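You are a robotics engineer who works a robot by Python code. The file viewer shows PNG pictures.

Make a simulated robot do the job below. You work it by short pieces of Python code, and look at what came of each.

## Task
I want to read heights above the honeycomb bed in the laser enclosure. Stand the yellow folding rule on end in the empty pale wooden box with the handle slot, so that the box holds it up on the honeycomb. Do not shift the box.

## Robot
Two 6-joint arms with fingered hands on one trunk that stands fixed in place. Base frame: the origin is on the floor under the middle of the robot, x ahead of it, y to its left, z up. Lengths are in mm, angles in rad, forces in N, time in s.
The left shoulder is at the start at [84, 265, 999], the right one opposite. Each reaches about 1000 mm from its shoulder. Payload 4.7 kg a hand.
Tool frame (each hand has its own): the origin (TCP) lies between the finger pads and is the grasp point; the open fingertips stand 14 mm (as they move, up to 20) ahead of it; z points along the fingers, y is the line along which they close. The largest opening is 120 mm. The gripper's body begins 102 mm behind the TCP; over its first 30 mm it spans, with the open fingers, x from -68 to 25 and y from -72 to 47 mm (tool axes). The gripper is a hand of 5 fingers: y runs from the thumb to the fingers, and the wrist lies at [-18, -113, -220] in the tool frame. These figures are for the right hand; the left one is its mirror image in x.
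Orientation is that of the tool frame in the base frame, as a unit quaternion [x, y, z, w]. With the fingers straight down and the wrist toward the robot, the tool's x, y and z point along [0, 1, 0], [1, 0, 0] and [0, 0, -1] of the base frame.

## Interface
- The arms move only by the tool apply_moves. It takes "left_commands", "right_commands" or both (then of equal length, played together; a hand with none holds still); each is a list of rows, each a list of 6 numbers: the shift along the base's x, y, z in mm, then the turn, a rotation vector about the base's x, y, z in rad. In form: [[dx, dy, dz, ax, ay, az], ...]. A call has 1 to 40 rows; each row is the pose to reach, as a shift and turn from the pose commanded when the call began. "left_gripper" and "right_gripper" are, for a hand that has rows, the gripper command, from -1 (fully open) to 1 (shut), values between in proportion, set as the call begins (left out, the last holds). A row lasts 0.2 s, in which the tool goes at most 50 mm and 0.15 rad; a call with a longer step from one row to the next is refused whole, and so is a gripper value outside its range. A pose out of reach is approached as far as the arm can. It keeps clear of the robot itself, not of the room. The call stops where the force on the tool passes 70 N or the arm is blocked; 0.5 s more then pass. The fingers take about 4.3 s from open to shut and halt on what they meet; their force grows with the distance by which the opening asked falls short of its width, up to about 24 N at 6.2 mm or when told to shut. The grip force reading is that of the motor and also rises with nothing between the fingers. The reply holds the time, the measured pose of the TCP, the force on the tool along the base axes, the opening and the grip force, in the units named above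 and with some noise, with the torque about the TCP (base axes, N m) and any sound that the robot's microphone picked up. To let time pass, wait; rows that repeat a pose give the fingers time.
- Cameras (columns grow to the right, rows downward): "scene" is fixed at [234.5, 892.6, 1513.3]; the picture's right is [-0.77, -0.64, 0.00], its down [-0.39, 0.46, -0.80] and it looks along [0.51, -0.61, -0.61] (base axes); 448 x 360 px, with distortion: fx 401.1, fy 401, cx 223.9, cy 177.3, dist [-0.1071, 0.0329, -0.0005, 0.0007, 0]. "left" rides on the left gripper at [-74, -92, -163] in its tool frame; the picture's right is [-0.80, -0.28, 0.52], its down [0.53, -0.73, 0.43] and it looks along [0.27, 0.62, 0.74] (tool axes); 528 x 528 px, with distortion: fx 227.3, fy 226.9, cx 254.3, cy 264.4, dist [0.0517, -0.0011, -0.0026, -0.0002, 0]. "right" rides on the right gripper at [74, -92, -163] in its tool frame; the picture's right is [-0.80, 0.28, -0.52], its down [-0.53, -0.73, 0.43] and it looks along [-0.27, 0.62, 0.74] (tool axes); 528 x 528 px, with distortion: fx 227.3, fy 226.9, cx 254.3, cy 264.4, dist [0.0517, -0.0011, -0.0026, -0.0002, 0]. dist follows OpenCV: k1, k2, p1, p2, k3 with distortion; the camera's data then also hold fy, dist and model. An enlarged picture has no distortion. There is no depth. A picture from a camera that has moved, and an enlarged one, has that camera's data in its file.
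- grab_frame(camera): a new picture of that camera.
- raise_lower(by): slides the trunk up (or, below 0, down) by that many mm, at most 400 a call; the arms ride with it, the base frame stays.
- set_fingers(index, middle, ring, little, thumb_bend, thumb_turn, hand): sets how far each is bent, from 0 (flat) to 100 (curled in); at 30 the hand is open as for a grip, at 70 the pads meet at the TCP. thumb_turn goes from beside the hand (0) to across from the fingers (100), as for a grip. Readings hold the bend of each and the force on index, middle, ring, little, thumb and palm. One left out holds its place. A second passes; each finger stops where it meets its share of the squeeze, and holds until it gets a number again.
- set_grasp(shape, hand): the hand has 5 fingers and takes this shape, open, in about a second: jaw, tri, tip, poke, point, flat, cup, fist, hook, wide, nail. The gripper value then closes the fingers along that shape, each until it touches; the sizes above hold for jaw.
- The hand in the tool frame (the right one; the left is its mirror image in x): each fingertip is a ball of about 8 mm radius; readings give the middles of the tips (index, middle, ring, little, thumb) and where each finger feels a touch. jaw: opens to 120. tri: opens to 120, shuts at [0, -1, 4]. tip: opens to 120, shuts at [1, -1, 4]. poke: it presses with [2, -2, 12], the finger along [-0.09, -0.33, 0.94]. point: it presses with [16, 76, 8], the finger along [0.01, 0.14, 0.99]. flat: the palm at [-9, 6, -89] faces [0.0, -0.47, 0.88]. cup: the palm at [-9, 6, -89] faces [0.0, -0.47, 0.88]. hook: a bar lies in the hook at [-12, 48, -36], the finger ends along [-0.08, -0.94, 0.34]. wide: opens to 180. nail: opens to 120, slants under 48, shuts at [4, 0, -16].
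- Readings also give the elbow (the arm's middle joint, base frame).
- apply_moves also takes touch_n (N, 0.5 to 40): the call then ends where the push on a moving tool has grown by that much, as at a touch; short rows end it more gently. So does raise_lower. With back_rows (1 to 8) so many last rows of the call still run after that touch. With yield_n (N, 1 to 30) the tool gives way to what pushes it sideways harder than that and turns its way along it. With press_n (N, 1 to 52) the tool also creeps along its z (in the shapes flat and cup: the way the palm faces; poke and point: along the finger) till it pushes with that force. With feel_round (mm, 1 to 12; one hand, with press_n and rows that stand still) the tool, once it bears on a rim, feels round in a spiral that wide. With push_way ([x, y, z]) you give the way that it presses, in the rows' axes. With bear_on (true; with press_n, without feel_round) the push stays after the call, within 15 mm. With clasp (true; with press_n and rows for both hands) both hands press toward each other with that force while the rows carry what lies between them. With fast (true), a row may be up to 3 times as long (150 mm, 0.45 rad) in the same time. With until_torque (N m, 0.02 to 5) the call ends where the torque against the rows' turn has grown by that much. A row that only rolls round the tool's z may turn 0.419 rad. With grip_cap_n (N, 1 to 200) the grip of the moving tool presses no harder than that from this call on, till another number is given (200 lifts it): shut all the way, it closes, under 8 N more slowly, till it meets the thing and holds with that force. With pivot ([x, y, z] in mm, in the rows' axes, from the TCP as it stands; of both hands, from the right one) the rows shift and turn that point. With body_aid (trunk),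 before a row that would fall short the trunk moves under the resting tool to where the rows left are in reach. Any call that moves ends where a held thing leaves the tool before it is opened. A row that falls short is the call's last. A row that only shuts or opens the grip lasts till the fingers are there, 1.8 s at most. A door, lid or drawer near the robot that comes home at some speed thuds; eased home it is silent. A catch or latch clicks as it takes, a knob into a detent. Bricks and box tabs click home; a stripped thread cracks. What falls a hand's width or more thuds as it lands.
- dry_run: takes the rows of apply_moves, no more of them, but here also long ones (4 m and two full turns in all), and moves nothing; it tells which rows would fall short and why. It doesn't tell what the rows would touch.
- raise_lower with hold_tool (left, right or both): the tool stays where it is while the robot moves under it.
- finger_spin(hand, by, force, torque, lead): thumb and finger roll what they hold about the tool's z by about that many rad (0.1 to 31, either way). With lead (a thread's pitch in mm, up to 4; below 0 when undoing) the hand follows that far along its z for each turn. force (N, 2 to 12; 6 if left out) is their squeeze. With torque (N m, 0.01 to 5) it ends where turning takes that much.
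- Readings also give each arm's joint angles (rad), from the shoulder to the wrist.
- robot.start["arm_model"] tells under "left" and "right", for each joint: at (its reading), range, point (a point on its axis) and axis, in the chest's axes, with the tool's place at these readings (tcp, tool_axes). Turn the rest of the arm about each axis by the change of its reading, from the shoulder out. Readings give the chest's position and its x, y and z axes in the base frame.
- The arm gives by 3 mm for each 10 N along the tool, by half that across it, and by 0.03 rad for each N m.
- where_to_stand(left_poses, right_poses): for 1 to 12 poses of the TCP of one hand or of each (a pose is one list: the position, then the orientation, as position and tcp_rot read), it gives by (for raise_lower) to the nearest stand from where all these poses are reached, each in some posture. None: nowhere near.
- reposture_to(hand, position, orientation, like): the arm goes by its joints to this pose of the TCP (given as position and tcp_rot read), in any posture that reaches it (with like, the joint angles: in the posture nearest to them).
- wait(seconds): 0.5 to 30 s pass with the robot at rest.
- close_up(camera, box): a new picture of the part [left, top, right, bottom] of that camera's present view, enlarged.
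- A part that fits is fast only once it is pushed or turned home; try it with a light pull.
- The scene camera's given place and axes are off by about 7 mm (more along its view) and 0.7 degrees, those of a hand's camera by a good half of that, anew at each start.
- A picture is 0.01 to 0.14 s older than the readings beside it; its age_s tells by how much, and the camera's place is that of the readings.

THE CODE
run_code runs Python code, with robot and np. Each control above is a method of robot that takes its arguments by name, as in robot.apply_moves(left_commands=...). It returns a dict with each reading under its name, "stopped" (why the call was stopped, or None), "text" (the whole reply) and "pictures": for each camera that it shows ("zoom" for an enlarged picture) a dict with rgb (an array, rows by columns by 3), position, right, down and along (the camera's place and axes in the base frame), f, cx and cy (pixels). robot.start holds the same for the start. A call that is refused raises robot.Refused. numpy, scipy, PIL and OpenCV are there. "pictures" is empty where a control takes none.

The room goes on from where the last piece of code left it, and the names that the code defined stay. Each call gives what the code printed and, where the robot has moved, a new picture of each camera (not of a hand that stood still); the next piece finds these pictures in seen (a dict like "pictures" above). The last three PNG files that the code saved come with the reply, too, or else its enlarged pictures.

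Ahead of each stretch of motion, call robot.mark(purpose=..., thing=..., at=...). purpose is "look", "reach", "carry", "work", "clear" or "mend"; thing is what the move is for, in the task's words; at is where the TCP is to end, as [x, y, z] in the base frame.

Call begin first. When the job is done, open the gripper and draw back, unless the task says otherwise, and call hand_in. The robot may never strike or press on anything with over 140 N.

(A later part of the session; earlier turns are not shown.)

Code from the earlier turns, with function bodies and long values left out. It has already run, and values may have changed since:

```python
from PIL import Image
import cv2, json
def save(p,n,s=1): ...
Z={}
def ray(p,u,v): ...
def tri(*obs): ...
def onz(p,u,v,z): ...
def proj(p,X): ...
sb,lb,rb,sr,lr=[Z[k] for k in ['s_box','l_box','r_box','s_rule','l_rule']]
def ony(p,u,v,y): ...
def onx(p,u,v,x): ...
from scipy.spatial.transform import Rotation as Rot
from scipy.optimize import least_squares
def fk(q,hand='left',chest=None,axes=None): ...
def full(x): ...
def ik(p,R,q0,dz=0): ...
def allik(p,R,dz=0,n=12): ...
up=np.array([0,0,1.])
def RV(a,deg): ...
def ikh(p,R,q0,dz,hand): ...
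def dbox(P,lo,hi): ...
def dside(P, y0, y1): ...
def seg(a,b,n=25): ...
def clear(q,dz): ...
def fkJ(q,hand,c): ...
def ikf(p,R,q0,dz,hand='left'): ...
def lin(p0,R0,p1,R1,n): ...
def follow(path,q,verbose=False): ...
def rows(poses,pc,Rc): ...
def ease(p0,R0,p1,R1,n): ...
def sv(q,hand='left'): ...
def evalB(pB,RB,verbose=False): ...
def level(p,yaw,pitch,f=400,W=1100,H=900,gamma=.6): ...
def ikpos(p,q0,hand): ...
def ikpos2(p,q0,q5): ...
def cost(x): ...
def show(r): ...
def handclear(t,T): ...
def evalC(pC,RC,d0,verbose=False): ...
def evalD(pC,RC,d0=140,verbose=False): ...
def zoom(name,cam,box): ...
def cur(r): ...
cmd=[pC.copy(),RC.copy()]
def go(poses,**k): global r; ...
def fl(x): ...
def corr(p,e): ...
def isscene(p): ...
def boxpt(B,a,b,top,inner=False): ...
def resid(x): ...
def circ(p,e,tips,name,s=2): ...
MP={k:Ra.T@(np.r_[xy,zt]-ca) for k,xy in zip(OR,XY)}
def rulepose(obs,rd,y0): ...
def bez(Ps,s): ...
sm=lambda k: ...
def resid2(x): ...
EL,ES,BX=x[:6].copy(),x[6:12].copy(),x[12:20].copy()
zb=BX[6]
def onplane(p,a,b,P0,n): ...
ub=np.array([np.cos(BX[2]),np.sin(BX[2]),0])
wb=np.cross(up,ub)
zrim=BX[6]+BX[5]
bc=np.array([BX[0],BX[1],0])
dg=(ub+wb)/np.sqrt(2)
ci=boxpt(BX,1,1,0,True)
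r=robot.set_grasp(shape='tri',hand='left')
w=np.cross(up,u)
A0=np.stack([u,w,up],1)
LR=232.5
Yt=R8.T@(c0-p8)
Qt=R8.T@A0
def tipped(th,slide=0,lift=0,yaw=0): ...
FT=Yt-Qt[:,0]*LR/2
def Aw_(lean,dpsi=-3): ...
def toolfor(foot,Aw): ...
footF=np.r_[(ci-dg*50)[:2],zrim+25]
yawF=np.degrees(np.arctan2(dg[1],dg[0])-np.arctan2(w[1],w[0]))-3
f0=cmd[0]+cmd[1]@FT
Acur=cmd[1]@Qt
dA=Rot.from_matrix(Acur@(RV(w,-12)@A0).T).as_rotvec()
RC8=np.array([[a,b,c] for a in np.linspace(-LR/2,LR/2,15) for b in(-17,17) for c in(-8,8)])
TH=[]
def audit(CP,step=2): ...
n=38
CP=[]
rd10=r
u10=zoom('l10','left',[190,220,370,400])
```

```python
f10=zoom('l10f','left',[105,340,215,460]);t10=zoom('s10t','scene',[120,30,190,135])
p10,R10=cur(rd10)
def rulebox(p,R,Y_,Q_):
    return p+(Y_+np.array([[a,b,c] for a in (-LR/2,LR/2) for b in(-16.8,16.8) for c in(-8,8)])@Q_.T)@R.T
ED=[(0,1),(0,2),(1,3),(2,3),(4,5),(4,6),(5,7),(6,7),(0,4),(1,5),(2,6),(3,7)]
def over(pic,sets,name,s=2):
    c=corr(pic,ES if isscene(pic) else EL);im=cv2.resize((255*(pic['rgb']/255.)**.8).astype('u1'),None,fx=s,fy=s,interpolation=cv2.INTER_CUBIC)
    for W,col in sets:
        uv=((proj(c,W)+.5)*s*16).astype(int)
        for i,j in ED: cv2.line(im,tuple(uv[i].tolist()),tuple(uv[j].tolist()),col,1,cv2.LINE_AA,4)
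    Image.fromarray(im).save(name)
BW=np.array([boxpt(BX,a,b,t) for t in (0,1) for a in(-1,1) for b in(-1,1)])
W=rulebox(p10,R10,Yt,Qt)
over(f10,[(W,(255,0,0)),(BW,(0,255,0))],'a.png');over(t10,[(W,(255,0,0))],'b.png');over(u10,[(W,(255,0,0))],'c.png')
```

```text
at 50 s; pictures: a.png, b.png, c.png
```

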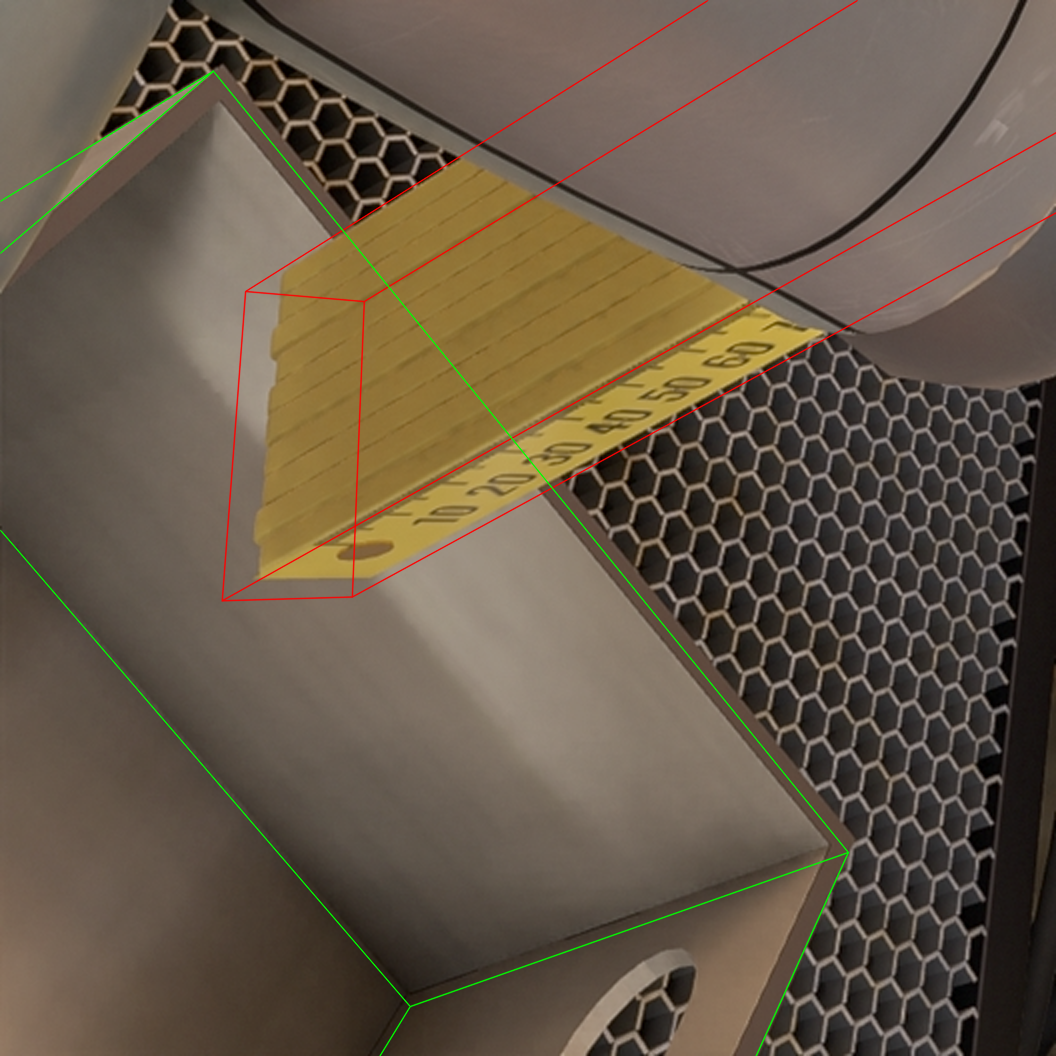

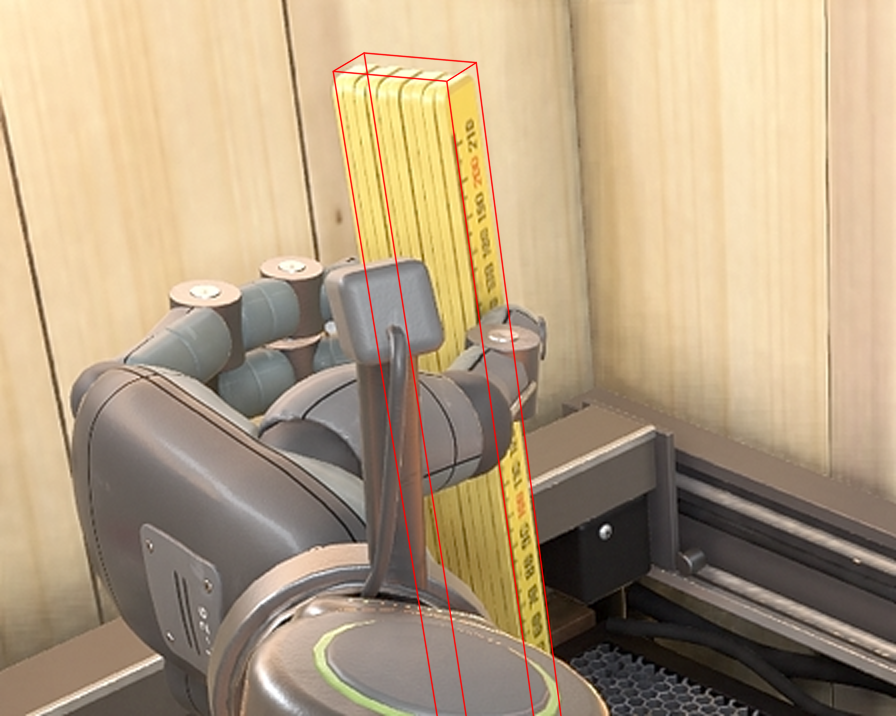

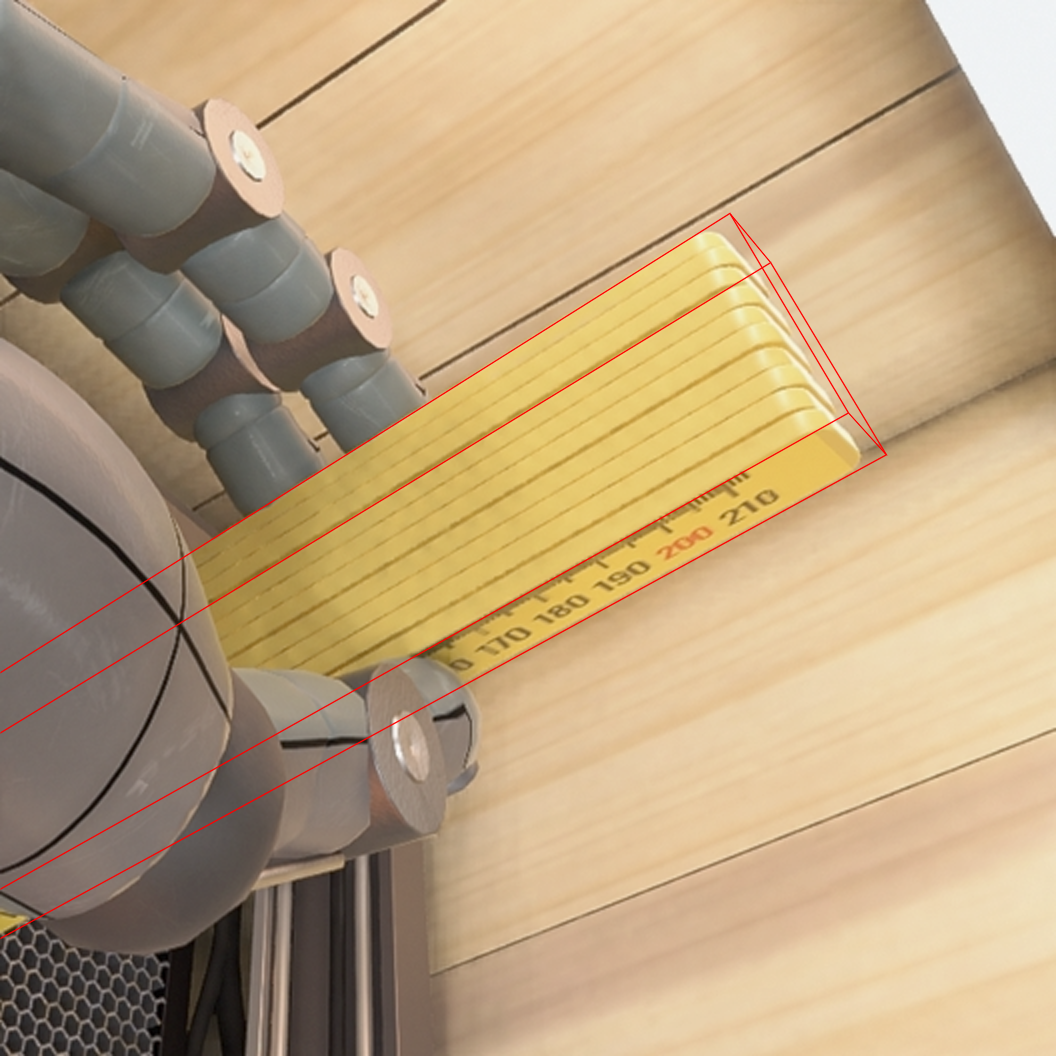

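```python
M2={k:np.array([MP[k][0]-.5,-16.8,MP[k][1]]) for k in ['rivet','200','100']}
obs=[('rivet',f10,182,274.5),('200',u10,342,271),('200',t10,237.5,85.5),('100',t10,260.5,250.5)]
def f(y):
    Q_=Rot.from_rotvec(y[3:]).as_matrix()@Qt;Y_=Rot.from_rotvec(y[3:]).apply(Yt)+y[:3];out=[]
    for k,pic,a,b in obs: out+=list((proj(corr(pic,ES if isscene(pic) else EL),p10+R10@(Y_+Q_@M2[k]))[0]-[a,b])/(3 if isscene(pic) else 1.5))
    return out+list(y[:3]/1.5)+list(y[3:]/[.01,.02,.01])
s=least_squares(f,np.zeros(6),x_scale=[1,1,1,.01,.01,.01]);print(s.x,s.fun.round(1))
Yt0,Qt0=Yt.copy(),Qt.copy()
Qt=Rot.from_rotvec(s.x[3:]).as_matrix()@Qt0;Yt=Rot.from_rotvec(s.x[3:]).apply(Yt0)+s.x[:3];print(FT,Yt-Qt[:,0]*LR/2);FT=Yt-Qt[:,0]*LR/2
zf=ci[2];lam=11.5;AF=Aw_(lam)
footE=ci-dg*32.3-AF[:,1]*16.8
pF,RF=toolfor(footE,AF);print(pF)
def gaps(p,R):
    A=R@Qt;c=p+R@Yt;out=[]
    for sc_ in(-8,8):
        e=c+A[:,1]*16.8+A[:,2]*sc_;e=e+A[:,0]*(zrim-e[2])/A[2,0];out.append([(ci-e)@ub,(ci-e)@wb])
    return np.min(out,0).round(1),round(rulebox(p,R,Yt,Qt)[:,2].min()-zf,1)
P_=ease(*cmd,pF+[0,0,9],RF,13)
print([gaps(*P) for P in P_[3::3]]);audit(P_,3)
d=robot.dry_run(left_commands=rows(P_,*cmd))['text'];print(d)
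if 'every row' in d and np.abs(s.x[:3]).max()<3 and np.abs(s.x[3:]).max()<.03:
    robot.mark(purpose='carry',thing='yellow folding rule',at=fl(pF))
    go(P_);print(gaps(*cur(r)))
    a=zoom('l11','left',[90,280,330,520]);W=rulebox(*cur(r),Yt,Qt);over(a,[(W,(255,0,0)),(BW,(0,255,0))],'a.png')
```

```text
[ 2.372  0.376  0.398 -0.001 -0.021  0.012] [-0.1  0.2  0.5 -0.5  0.4  0.1  0.   0.7  1.6  0.3  0.3 -0.1 -1.1  1.2]
[161.994   0.133  12.075] [164.056   2.445  15.947]
[ 798.965  458.521 1099.885]
[(array([14.2, 18.7]), np.float64(93.1)), (array([12.3, 14.1]), np.float64(56.7)), (array([7.8, 7.8]), np.float64(23.4)), (array([4.9, 4.3]), np.float64(8.9))]
[ 779.  449. 1204.] th 86 minz 1039.0 box 7.0 cam [ 645.  571. 1292.] [ 0.45  0.75  0.    1.13  2.05 -0.77  0.29] 0.25 [191. 115. 115.] 0.0
[ 786.  453. 1170.] th 84 minz 1005.0 box 0.0 cam [ 656.  575. 1263.] [ 0.48  0.72  0.    1.02  2.05 -0.81  0.24] 0.24 [181. 108. 112.] 0.0
[ 794.  456. 1134.] th 81 minz 969.0 box 0.0 cam [ 669.  580. 1231.] [ 0.52  0.69  0.    0.87  2.05 -0.87  0.18] 0.22 [170.  96. 108.] 0.0
[ 799.  458. 1111.] th 79 minz 946.0 box 0.0 cam [ 677.  584. 1211.] [ 0.55  0.67  0.    0.76  2.06 -0.91  0.13] 0.2 [164.  90. 106.] 0.0
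every row is in reach
left fingertips at the last pose, as now bent (base frame): [[822.0, 461.0, 1114.0], [817.0, 460.0, 1093.0], [761.0, 529.0, 1085.0], [755.0, 534.0, 1071.0], [777.0, 446.0, 1113.0]]
stopped None
t: 52.6
left_position: [799.4, 457.7, 1109.8]
left_tcp_rot: [0.348, 0.636, -0.46, 0.512]
left_force: [0.1, -0.1, -1.2]
left_wrist_torque: [-0.01, 0.01, -0.02]
left_finger_gap: 25.8
left_gripper_force: 15.5
left_shape: tri
left_bend: [62.0, 62.0, 100.0, 100.0, 60.0, 100.0]
left_finger forces: [7.3, 9.2, 0.1, 0.0, 16.2, 0.0]
left_fingertips: [[-10.4, 21.5, 5.5], [9.8, 21.2, 5.2], [29.8, -5.2, -78.1], [44.1, -6.0, -83.5], [0.2, -25.0, 3.7]]
left_touch: [[-9.4, 14.7, 4.8], [9.9, 15.3, 5.2], -, -, [0.1, -19.2, 3.7]]
left_joint angles: [0.534, 0.675, 0.0, 0.805, 2.047, -0.892, 0.157]
left_elbow: [312.7, 511.2, 1191.8]
left joints allow a turn about the tool's z of: [0.349, -1.047]
trunk travel left (down, up): [-931.0, 9.0]
chest position: [6.9, 2.7, 1454.1]
chest axes: [[1.0, 0.0, -0.005], [0.0, 1.0, -0.0013], [0.005, 0.0013, 1.0]]
err [ 0.435 -0.821  0.915] [ 0.219  0.177 -0.002]
(array([4.7, 4.9]), np.float64(9.9))
at 53 s; pictures: scene, left, l11.png, a.png
```

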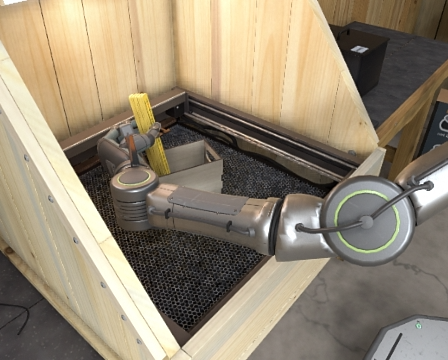

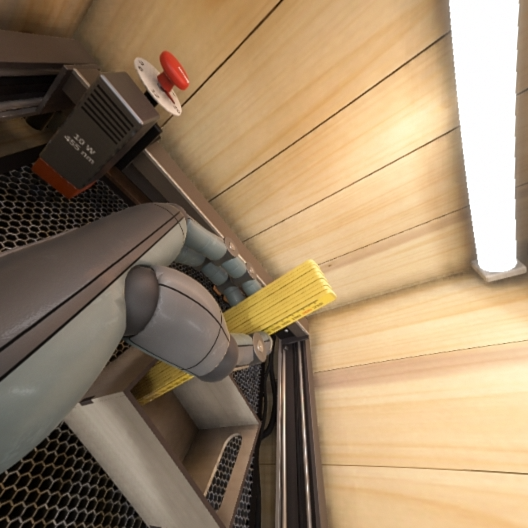

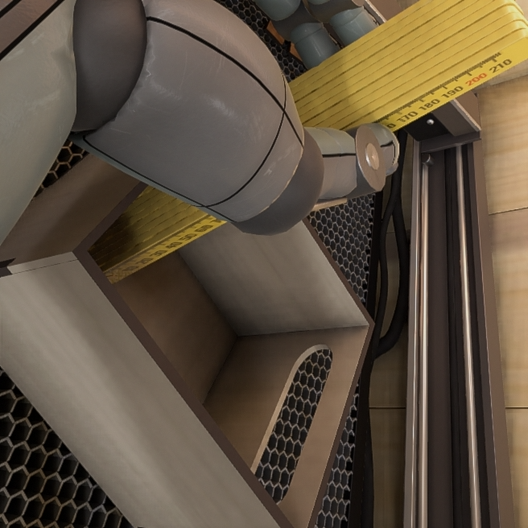

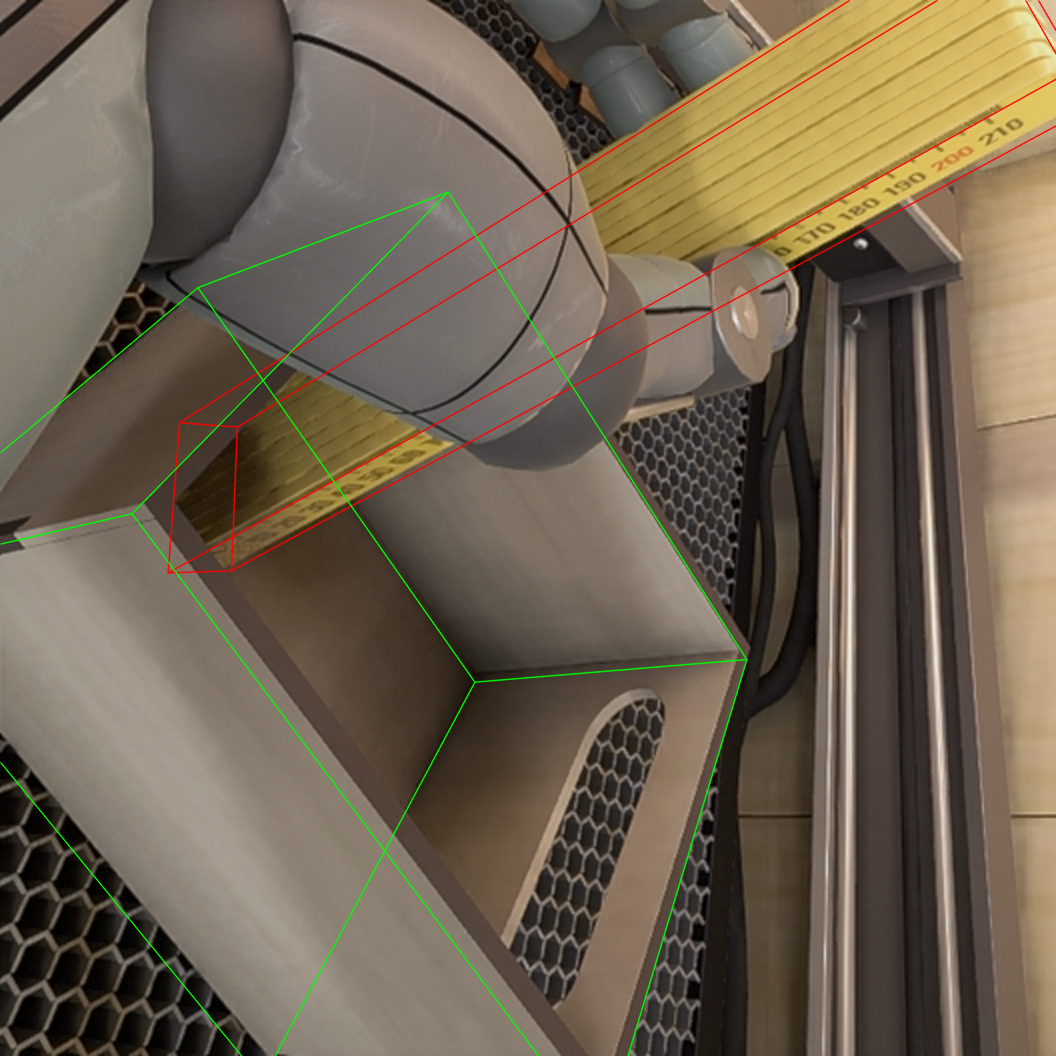

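```python
go([(pF+[0,0,z],RF) for z in [6,3.5,1.8,.5,-.6,-1.6,-2.6,-3.6,-4.5]],touch_n=2.0);print(gaps(*cur(r)))
a=zoom('s12','scene',[115,90,215,185]);W=rulebox(*cur(r),Yt,Qt);over(a,[(W,(255,0,0)),(BW,(0,255,0))],'a.png')
```

```text
stopped stopped in row 7 (left hand): the force on the tool changed by as much as was asked; the commanded pose now lies on the row's line, as far along as the tool got
t: 54.4
left_position: [799.5, 458.9, 1100.8]
left_tcp_rot: [0.348, 0.636, -0.46, 0.512]
left_force: [0.8, 0.6, 1.2]
left_wrist_torque: [0.0, 0.01, 0.03]
left_finger_gap: 25.8
left_gripper_force: 16.2
left_shape: tri
left_bend: [62.0, 62.0, 100.0, 100.0, 60.0, 100.0]
left_finger forces: [7.5, 8.8, 0.0, 0.0, 16.3, 0.0]
left_fingertips: [[-10.4, 21.5, 5.5], [9.8, 21.2, 5.2], [29.8, -5.2, -78.1], [44.1, -6.0, -83.5], [-0.1, -25.8, 4.2]]
left_touch: [[-10.2, 15.4, 5.6], [11.0, 15.1, 4.8], -, -, [-0.2, -18.5, 4.5]]
left_joint angles: [0.545, 0.668, 0.0, 0.763, 2.063, -0.904, 0.119]
left_elbow: [318.9, 508.6, 1192.3]
left joints allow a turn about the tool's z of: [0.349, -1.047]
trunk travel left (down, up): [-931.0, 9.0]
chest position: [6.8, 2.7, 1454.1]
chest axes: [[1.0, 0.0, -0.005], [0.0, 1.0, -0.0013], [0.005, 0.0013, 1.0]]
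stopped in row 7 (left hand): the force on the tool changed by as much as was asked; the commanded pose now lies on the row's line, as far along as the tool got
err [0.535 0.379 5.415] [ 0.219  0.177 -0.002]
(array([3.7, 2.4]), np.float64(0.9))
at 54 s; pictures: scene, left, s12.png, a.png
```

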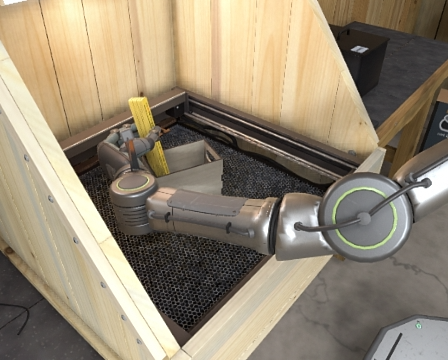

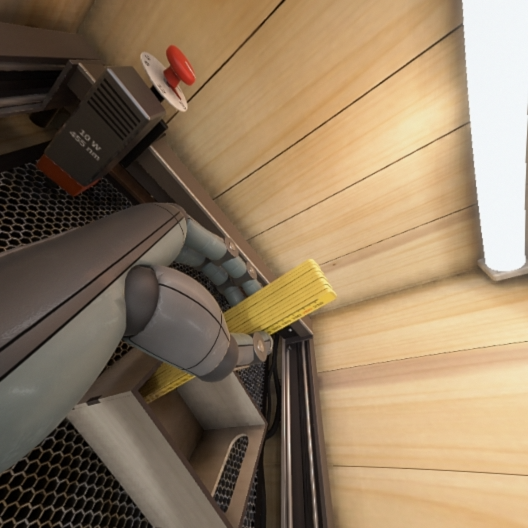

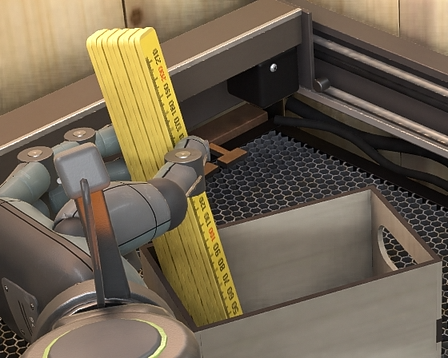

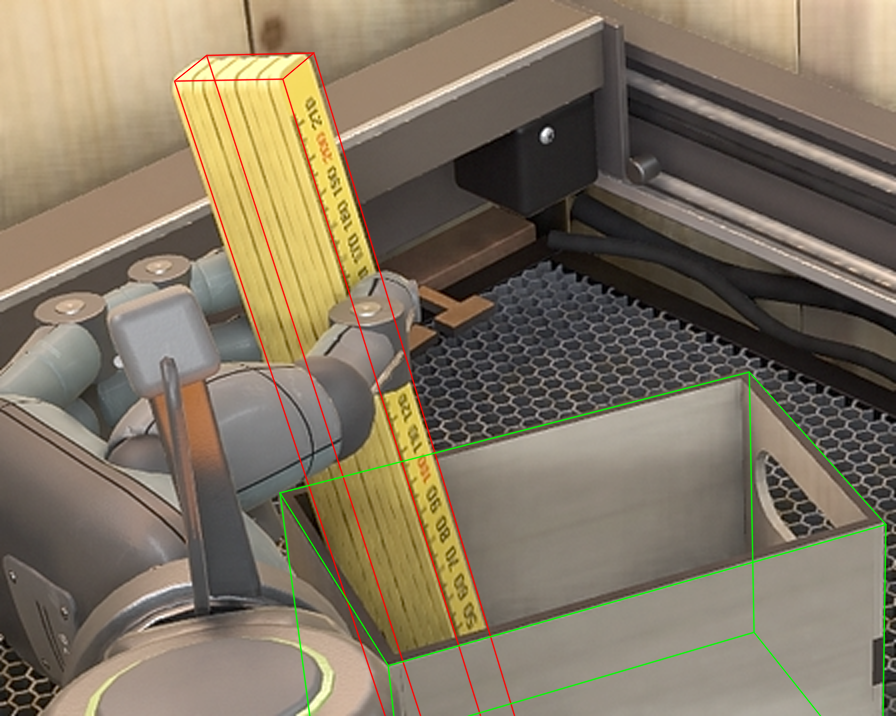

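```python
pEnd=np.array([680,470,1225.])
robot.mark(purpose='clear',thing='yellow folding rule',at=fl(pEnd))
go([(cmd[0].copy(),cmd[1].copy())],left_gripper=-0.15)
a=zoom('s13','scene',[115,90,215,185]);over(a,[(W,(255,0,0)),(BW,(0,255,0))],'a.png')
```

```text
stopped None
t: 57.0
left_position: [799.6, 458.4, 1100.0]
left_tcp_rot: [0.348, 0.636, -0.46, 0.512]
left_force: [0.2, 1.2, 0.4]
left_mean force: [0.0, -0.17, 0.29]
left_wrist_torque: [0.0, -0.03, -0.01]
left_finger_gap: 69.5
left_gripper_force: 0.0
left_shape: tri
left_bend: [47.0, 47.0, 95.0, 96.0, 46.0, 100.0]
left_finger forces: [0.0, 0.1, 0.0, 0.0, 0.0, 0.0]
left_fingertips: [[-9.8, 43.6, 4.9], [9.3, 41.6, 5.2], [30.7, -8.4, -65.7], [44.3, -9.6, -72.9], [0.4, -44.4, 4.4]]
left_joint angles: [0.541, 0.668, 0.0, 0.77, 2.061, -0.902, 0.124]
left_elbow: [314.3, 511.5, 1194.0]
left joints allow a turn about the tool's z of: [0.349, -1.047]
trunk travel left (down, up): [-931.0, 9.0]
chest position: [6.7, 2.6, 1454.1]
chest axes: [[1.0, 0.0, -0.0049], [0.0, 1.0, -0.0012], [0.0049, 0.0012, 1.0]]
err [ 0.1 -0.5 -0.8] [0. 0. 0.]
at 57 s; pictures: scene, left, s13.png, a.png
```

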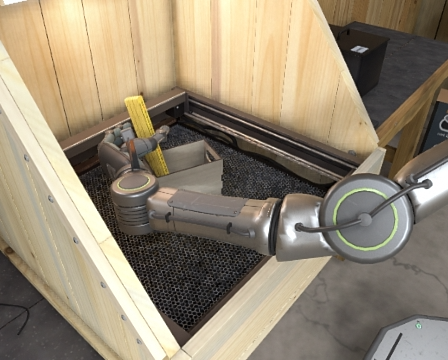

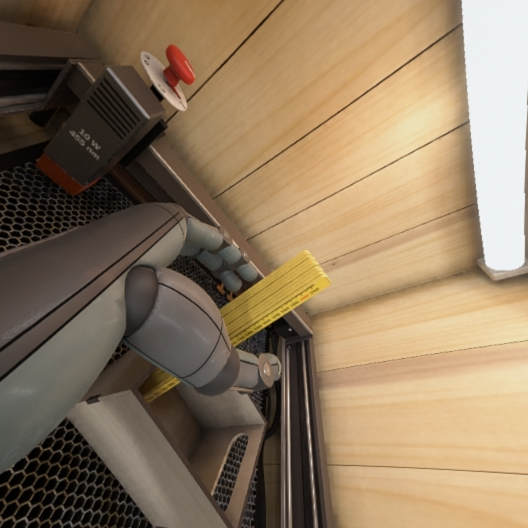

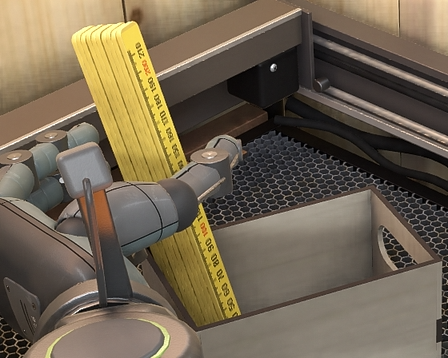

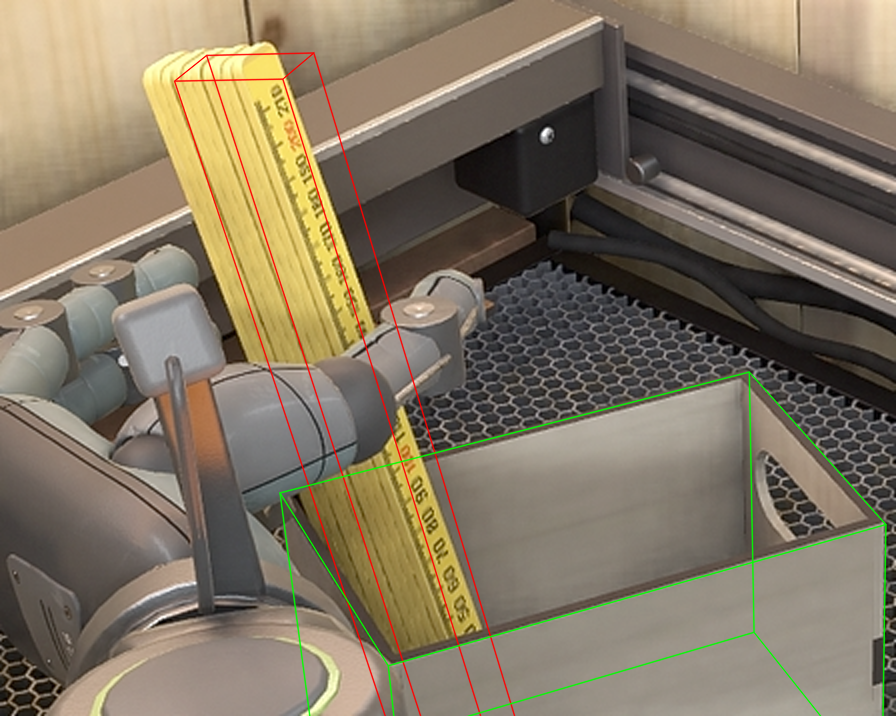

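```python
pa,Rs=cur(r)
A14=Aw_(14.5);fE=ci-dg*32.3-A14[:,1]*16.8;cR=fE+A14[:,0]*LR/2
pEnd=np.array([640,505,1235.]);n=18
P_=[(bez([cmd[0],cmd[0]-Rs[:,2]*55+A14[:,0]*75,[750,520,1235],pEnd],sm(k)),RV(up,25*sm((k-.15)/.85))@RV(Rs[:,1],18*sm((k-.2)/.8))@cmd[1]) for k in np.linspace(0,1,n+1)[1:]]
FP=np.array([[-10,43,5],[10,42,5],[0,-44,4],[10,68,5],[-10,68,5],[0,-69,3],[35,25,-35],[52,20,-45],[10,55,-20],[0,-55,-30]],float)
q=np.array(r['left_joint angles']);md=99;mc=999
for p,R in P_:
    q,e=ikf(p,R,q,460);d=dbox((p+FP@R.T-cR)@A14,[-LR/2,-17,-8],[LR/2,17,8]).min()-9;md=min(md,d);mc=min(mc,clear(q,460).min())
    print(p.round(),round(d),clear(q,460),q.round(2),round(e,3))
d=robot.dry_run(left_commands=rows(P_,*cmd))['text'];print(d)
if 'every row' in d and md>4 and mc>82:
    go(P_,left_gripper=-1.0)
```

```text
[ 799.  460. 1103.] 10 [163.  89. 103.] [ 0.57  0.67  0.    0.71  2.07 -0.92  0.1 ] 0.0
[ 799.  465. 1109.] 10 [165.  93.  99.] [ 0.57  0.68  0.    0.72  2.07 -0.93  0.11] 0.0
[ 799.  471. 1117.] 10 [169.  93.  93.] [ 0.57  0.69  0.    0.73  2.06 -0.93  0.13] 0.0
[ 797.  479. 1128.] 12 [174.  87.  87.] [ 0.56  0.71  0.    0.77  2.06 -0.92  0.17] 0.0
[ 794.  486. 1141.] 17 [180.  82.  82.] [ 0.53  0.73  0.    0.84  2.04 -0.89  0.23] 0.0
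[ 789.  494. 1155.] 23 [189.  79.  79.] [ 0.5   0.76  0.    0.92  2.   -0.85  0.31] 0.0
[ 782.  501. 1170.] 33 [200.  78.  78.] [ 0.46  0.79  0.    1.02  1.95 -0.8   0.41] 0.0
[ 773.  506. 1183.] 43 [214.  80.  80.] [ 0.42  0.83  0.    1.13  1.88 -0.75  0.53] 0.0
[ 761.  510. 1196.] 53 [231.  83.  83.] [ 0.37  0.87  0.    1.24  1.79 -0.7   0.66] 0.0
[ 747.  512. 1207.] 64 [251.  93.  93.] [ 0.32  0.91  0.    1.36  1.69 -0.66  0.81] 0.0
[ 731.  513. 1217.] 76 [272. 111. 107.] [ 0.27  0.95  0.    1.47  1.57 -0.62  0.98] 0.0
[ 713.  513. 1224.] 89 [294. 131. 119.] [ 0.22  1.    0.    1.57  1.45 -0.6   1.15] 0.0
[ 696.  511. 1229.] 100 [316. 153. 130.] [ 0.16  1.04  0.    1.66  1.32 -0.58  1.32] 0.0
[ 679.  510. 1232.] 112 [337. 174. 139.] [ 0.11  1.08  0.    1.75  1.2  -0.58  1.48] 0.0
[ 663.  508. 1234.] 124 [356. 192. 146.] [ 0.07  1.12  0.    1.82  1.1  -0.58  1.61] 0.0
[ 651.  506. 1235.] 133 [371. 206. 150.] [ 0.04  1.15  0.    1.87  1.02 -0.58  1.72] 0.0
[ 643.  505. 1235.] 139 [381. 216. 153.] [ 0.01  1.17  0.    1.9   0.97 -0.58  1.78] 0.0
[ 640.  505. 1235.] 142 [385. 219. 154.] [ 0.    1.18  0.    1.92  0.95 -0.58  1.81] 0.0
every row is in reach
left fingertips at the last pose, as now bent (base frame): [[676.0, 530.0, 1233.0], [667.0, 531.0, 1215.0], [581.0, 549.0, 1233.0], [570.0, 554.0, 1223.0], [611.0, 471.0, 1244.0]]
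at 57 s; pictures: scene
```

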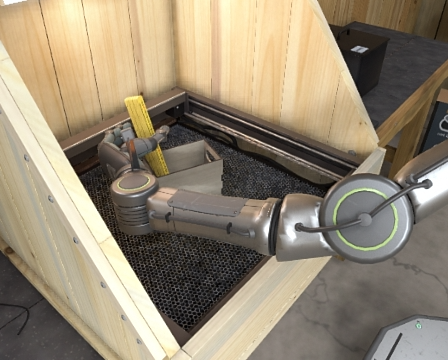

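```python
pEnd=np.array([640,490,1235.])
P_=[(bez([cmd[0],cmd[0]-Rs[:,2]*36+A14[:,0]*80,[750,495,1235],pEnd],sm(k)),RV(up,25*sm((k-.08)/.92))@RV(Rs[:,1],18*sm((k-.2)/.8))@cmd[1]) for k in np.linspace(0,1,n+1)[1:]]
q=np.array(r['left_joint angles']);md=99;mc=999
for p,R in P_:
    q,e=ikf(p,R,q,460);d=dbox((p+FP@R.T-cR)@A14,[-LR/2,-17,-8],[LR/2,17,8]).min()-9;md=min(md,d);mc=min(mc,clear(q,460).min())
d=robot.dry_run(left_commands=rows(P_,*cmd))['text'];print(md,mc,d)
if 'every row' in d and md>4 and mc>82:
    robot.mark(purpose='clear',thing='yellow folding rule',at=fl(pEnd))
    go(P_,left_gripper=-1.0)
    a=zoom('s14','scene',[110,85,235,220]);over(a,[(BW,(0,255,0))],'a.png')
    b=robot.grab_frame(camera='left')['pictures']['left'];print(proj(corr(b,EL),BW),proj(corr(b,EL),cR+A14[:,0]*116))
```

```text
9.106003919442497 89.0 every row is in reach
left fingertips at the last pose, as now bent (base frame): [[676.0, 515.0, 1233.0], [667.0, 516.0, 1215.0], [581.0, 534.0, 1233.0], [570.0, 539.0, 1223.0], [611.0, 456.0, 1244.0]]
stopped None
t: 61.0
left_position: [639.9, 489.3, 1235.2]
left_tcp_rot: [0.254, 0.781, -0.302, 0.485]
left_force: [0.9, -0.6, 0.8]
left_wrist_torque: [0.02, 0.01, 0.01]
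left_finger_gap: 113.9
left_gripper_force: 0.1
left_shape: tri
left_bend: [31.0, 30.0, 95.0, 96.0, 33.0, 97.0]
left_finger forces: [0.0, 0.0, 0.0, 0.0, 0.0, 0.1]
left_fingertips: [[-9.8, 65.0, 5.7], [10.3, 68.1, 3.7], [29.5, -8.6, -65.0], [43.5, -9.6, -73.3], [0.4, -69.3, 1.4]]
left_joint angles: [0.003, 1.159, 0.0, 1.972, 0.873, -0.614, 1.881]
left_elbow: [102.7, 657.8, 1280.8]
left joints allow a turn about the tool's z of: [0.524, -2.094]
trunk travel left (down, up): [-931.0, 9.0]
chest position: [5.8, 1.6, 1454.9]
chest axes: [[1.0, 0.0, -0.0038], [0.0, 1.0, -0.0016], [0.0038, 0.0016, 1.0]]
err [-0.1 -0.7  0.2] [ 0.057 -0.258 -0.052]
[[207.344 408.309]
 [179.158 331.588]
 [242.315 381.972]
 [215.342 317.351]
 [238.167 403.517]
 [202.651 315.304]
 [273.168 374.397]
 [240.065 301.681]] [[285.384 270.617]]
at 62 s; pictures: scene, left, s14.png, a.png
```

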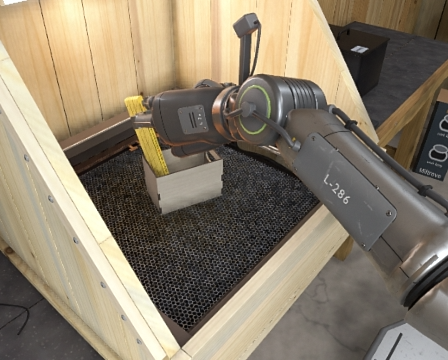

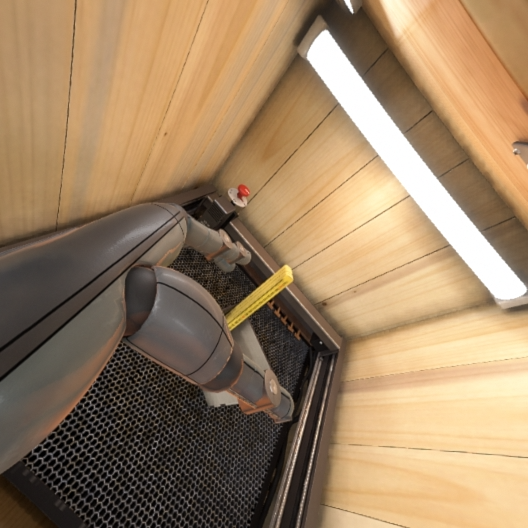

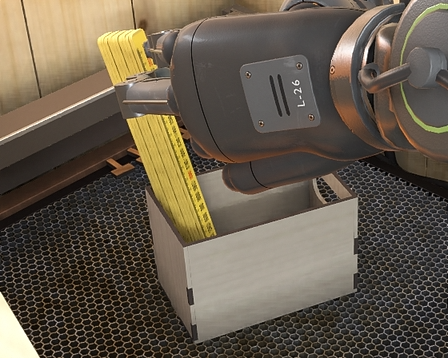

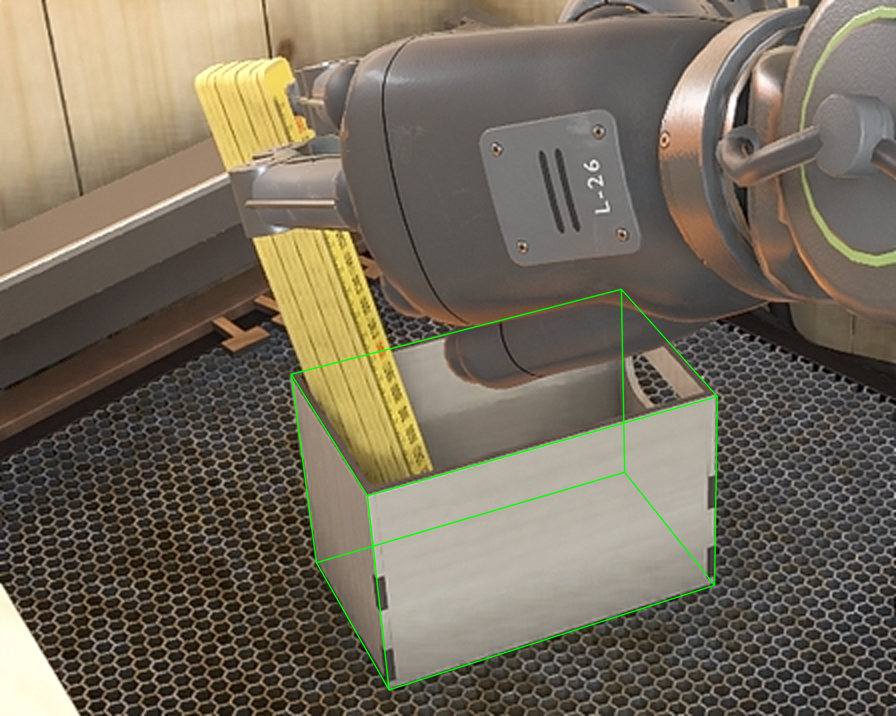

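```python
a=zoom('s15','scene',[115,90,215,185]);b=zoom('s15b','scene',[130,125,235,230])
def shift(p,q,box):
    l,t,r_,b_=box;T=cv2.cvtColor(p['rgb'],cv2.COLOR_RGB2GRAY)[t:b_,l:r_];I=cv2.cvtColor(q['rgb'],cv2.COLOR_RGB2GRAY)[t-10:b_+10,l-10:r_+10]
    m=cv2.matchTemplate(I,T,cv2.TM_CCOEFF_NORMED);_,v,_,loc=cv2.minMaxLoc(m);return loc[0]-10,loc[1]-10,round(v,2)
print('rule top since release (px)',shift(Z['s13'],a,[66,16,135,48]))
print('box corner since start (px)',shift(sb,b,[134,225,160,300]))
```

```text
rule top since release (px) (0, 0, 0.99)
box corner since start (px) (1, 0, 0.97)
at 64 s; pictures: s15.png, s15b.png
```

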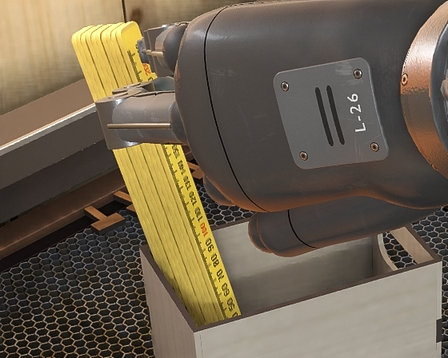

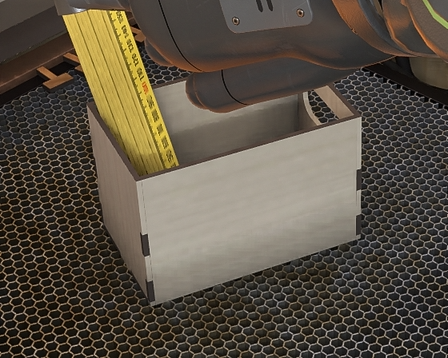

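Request:
hand_in()

```text
Handed in.
```

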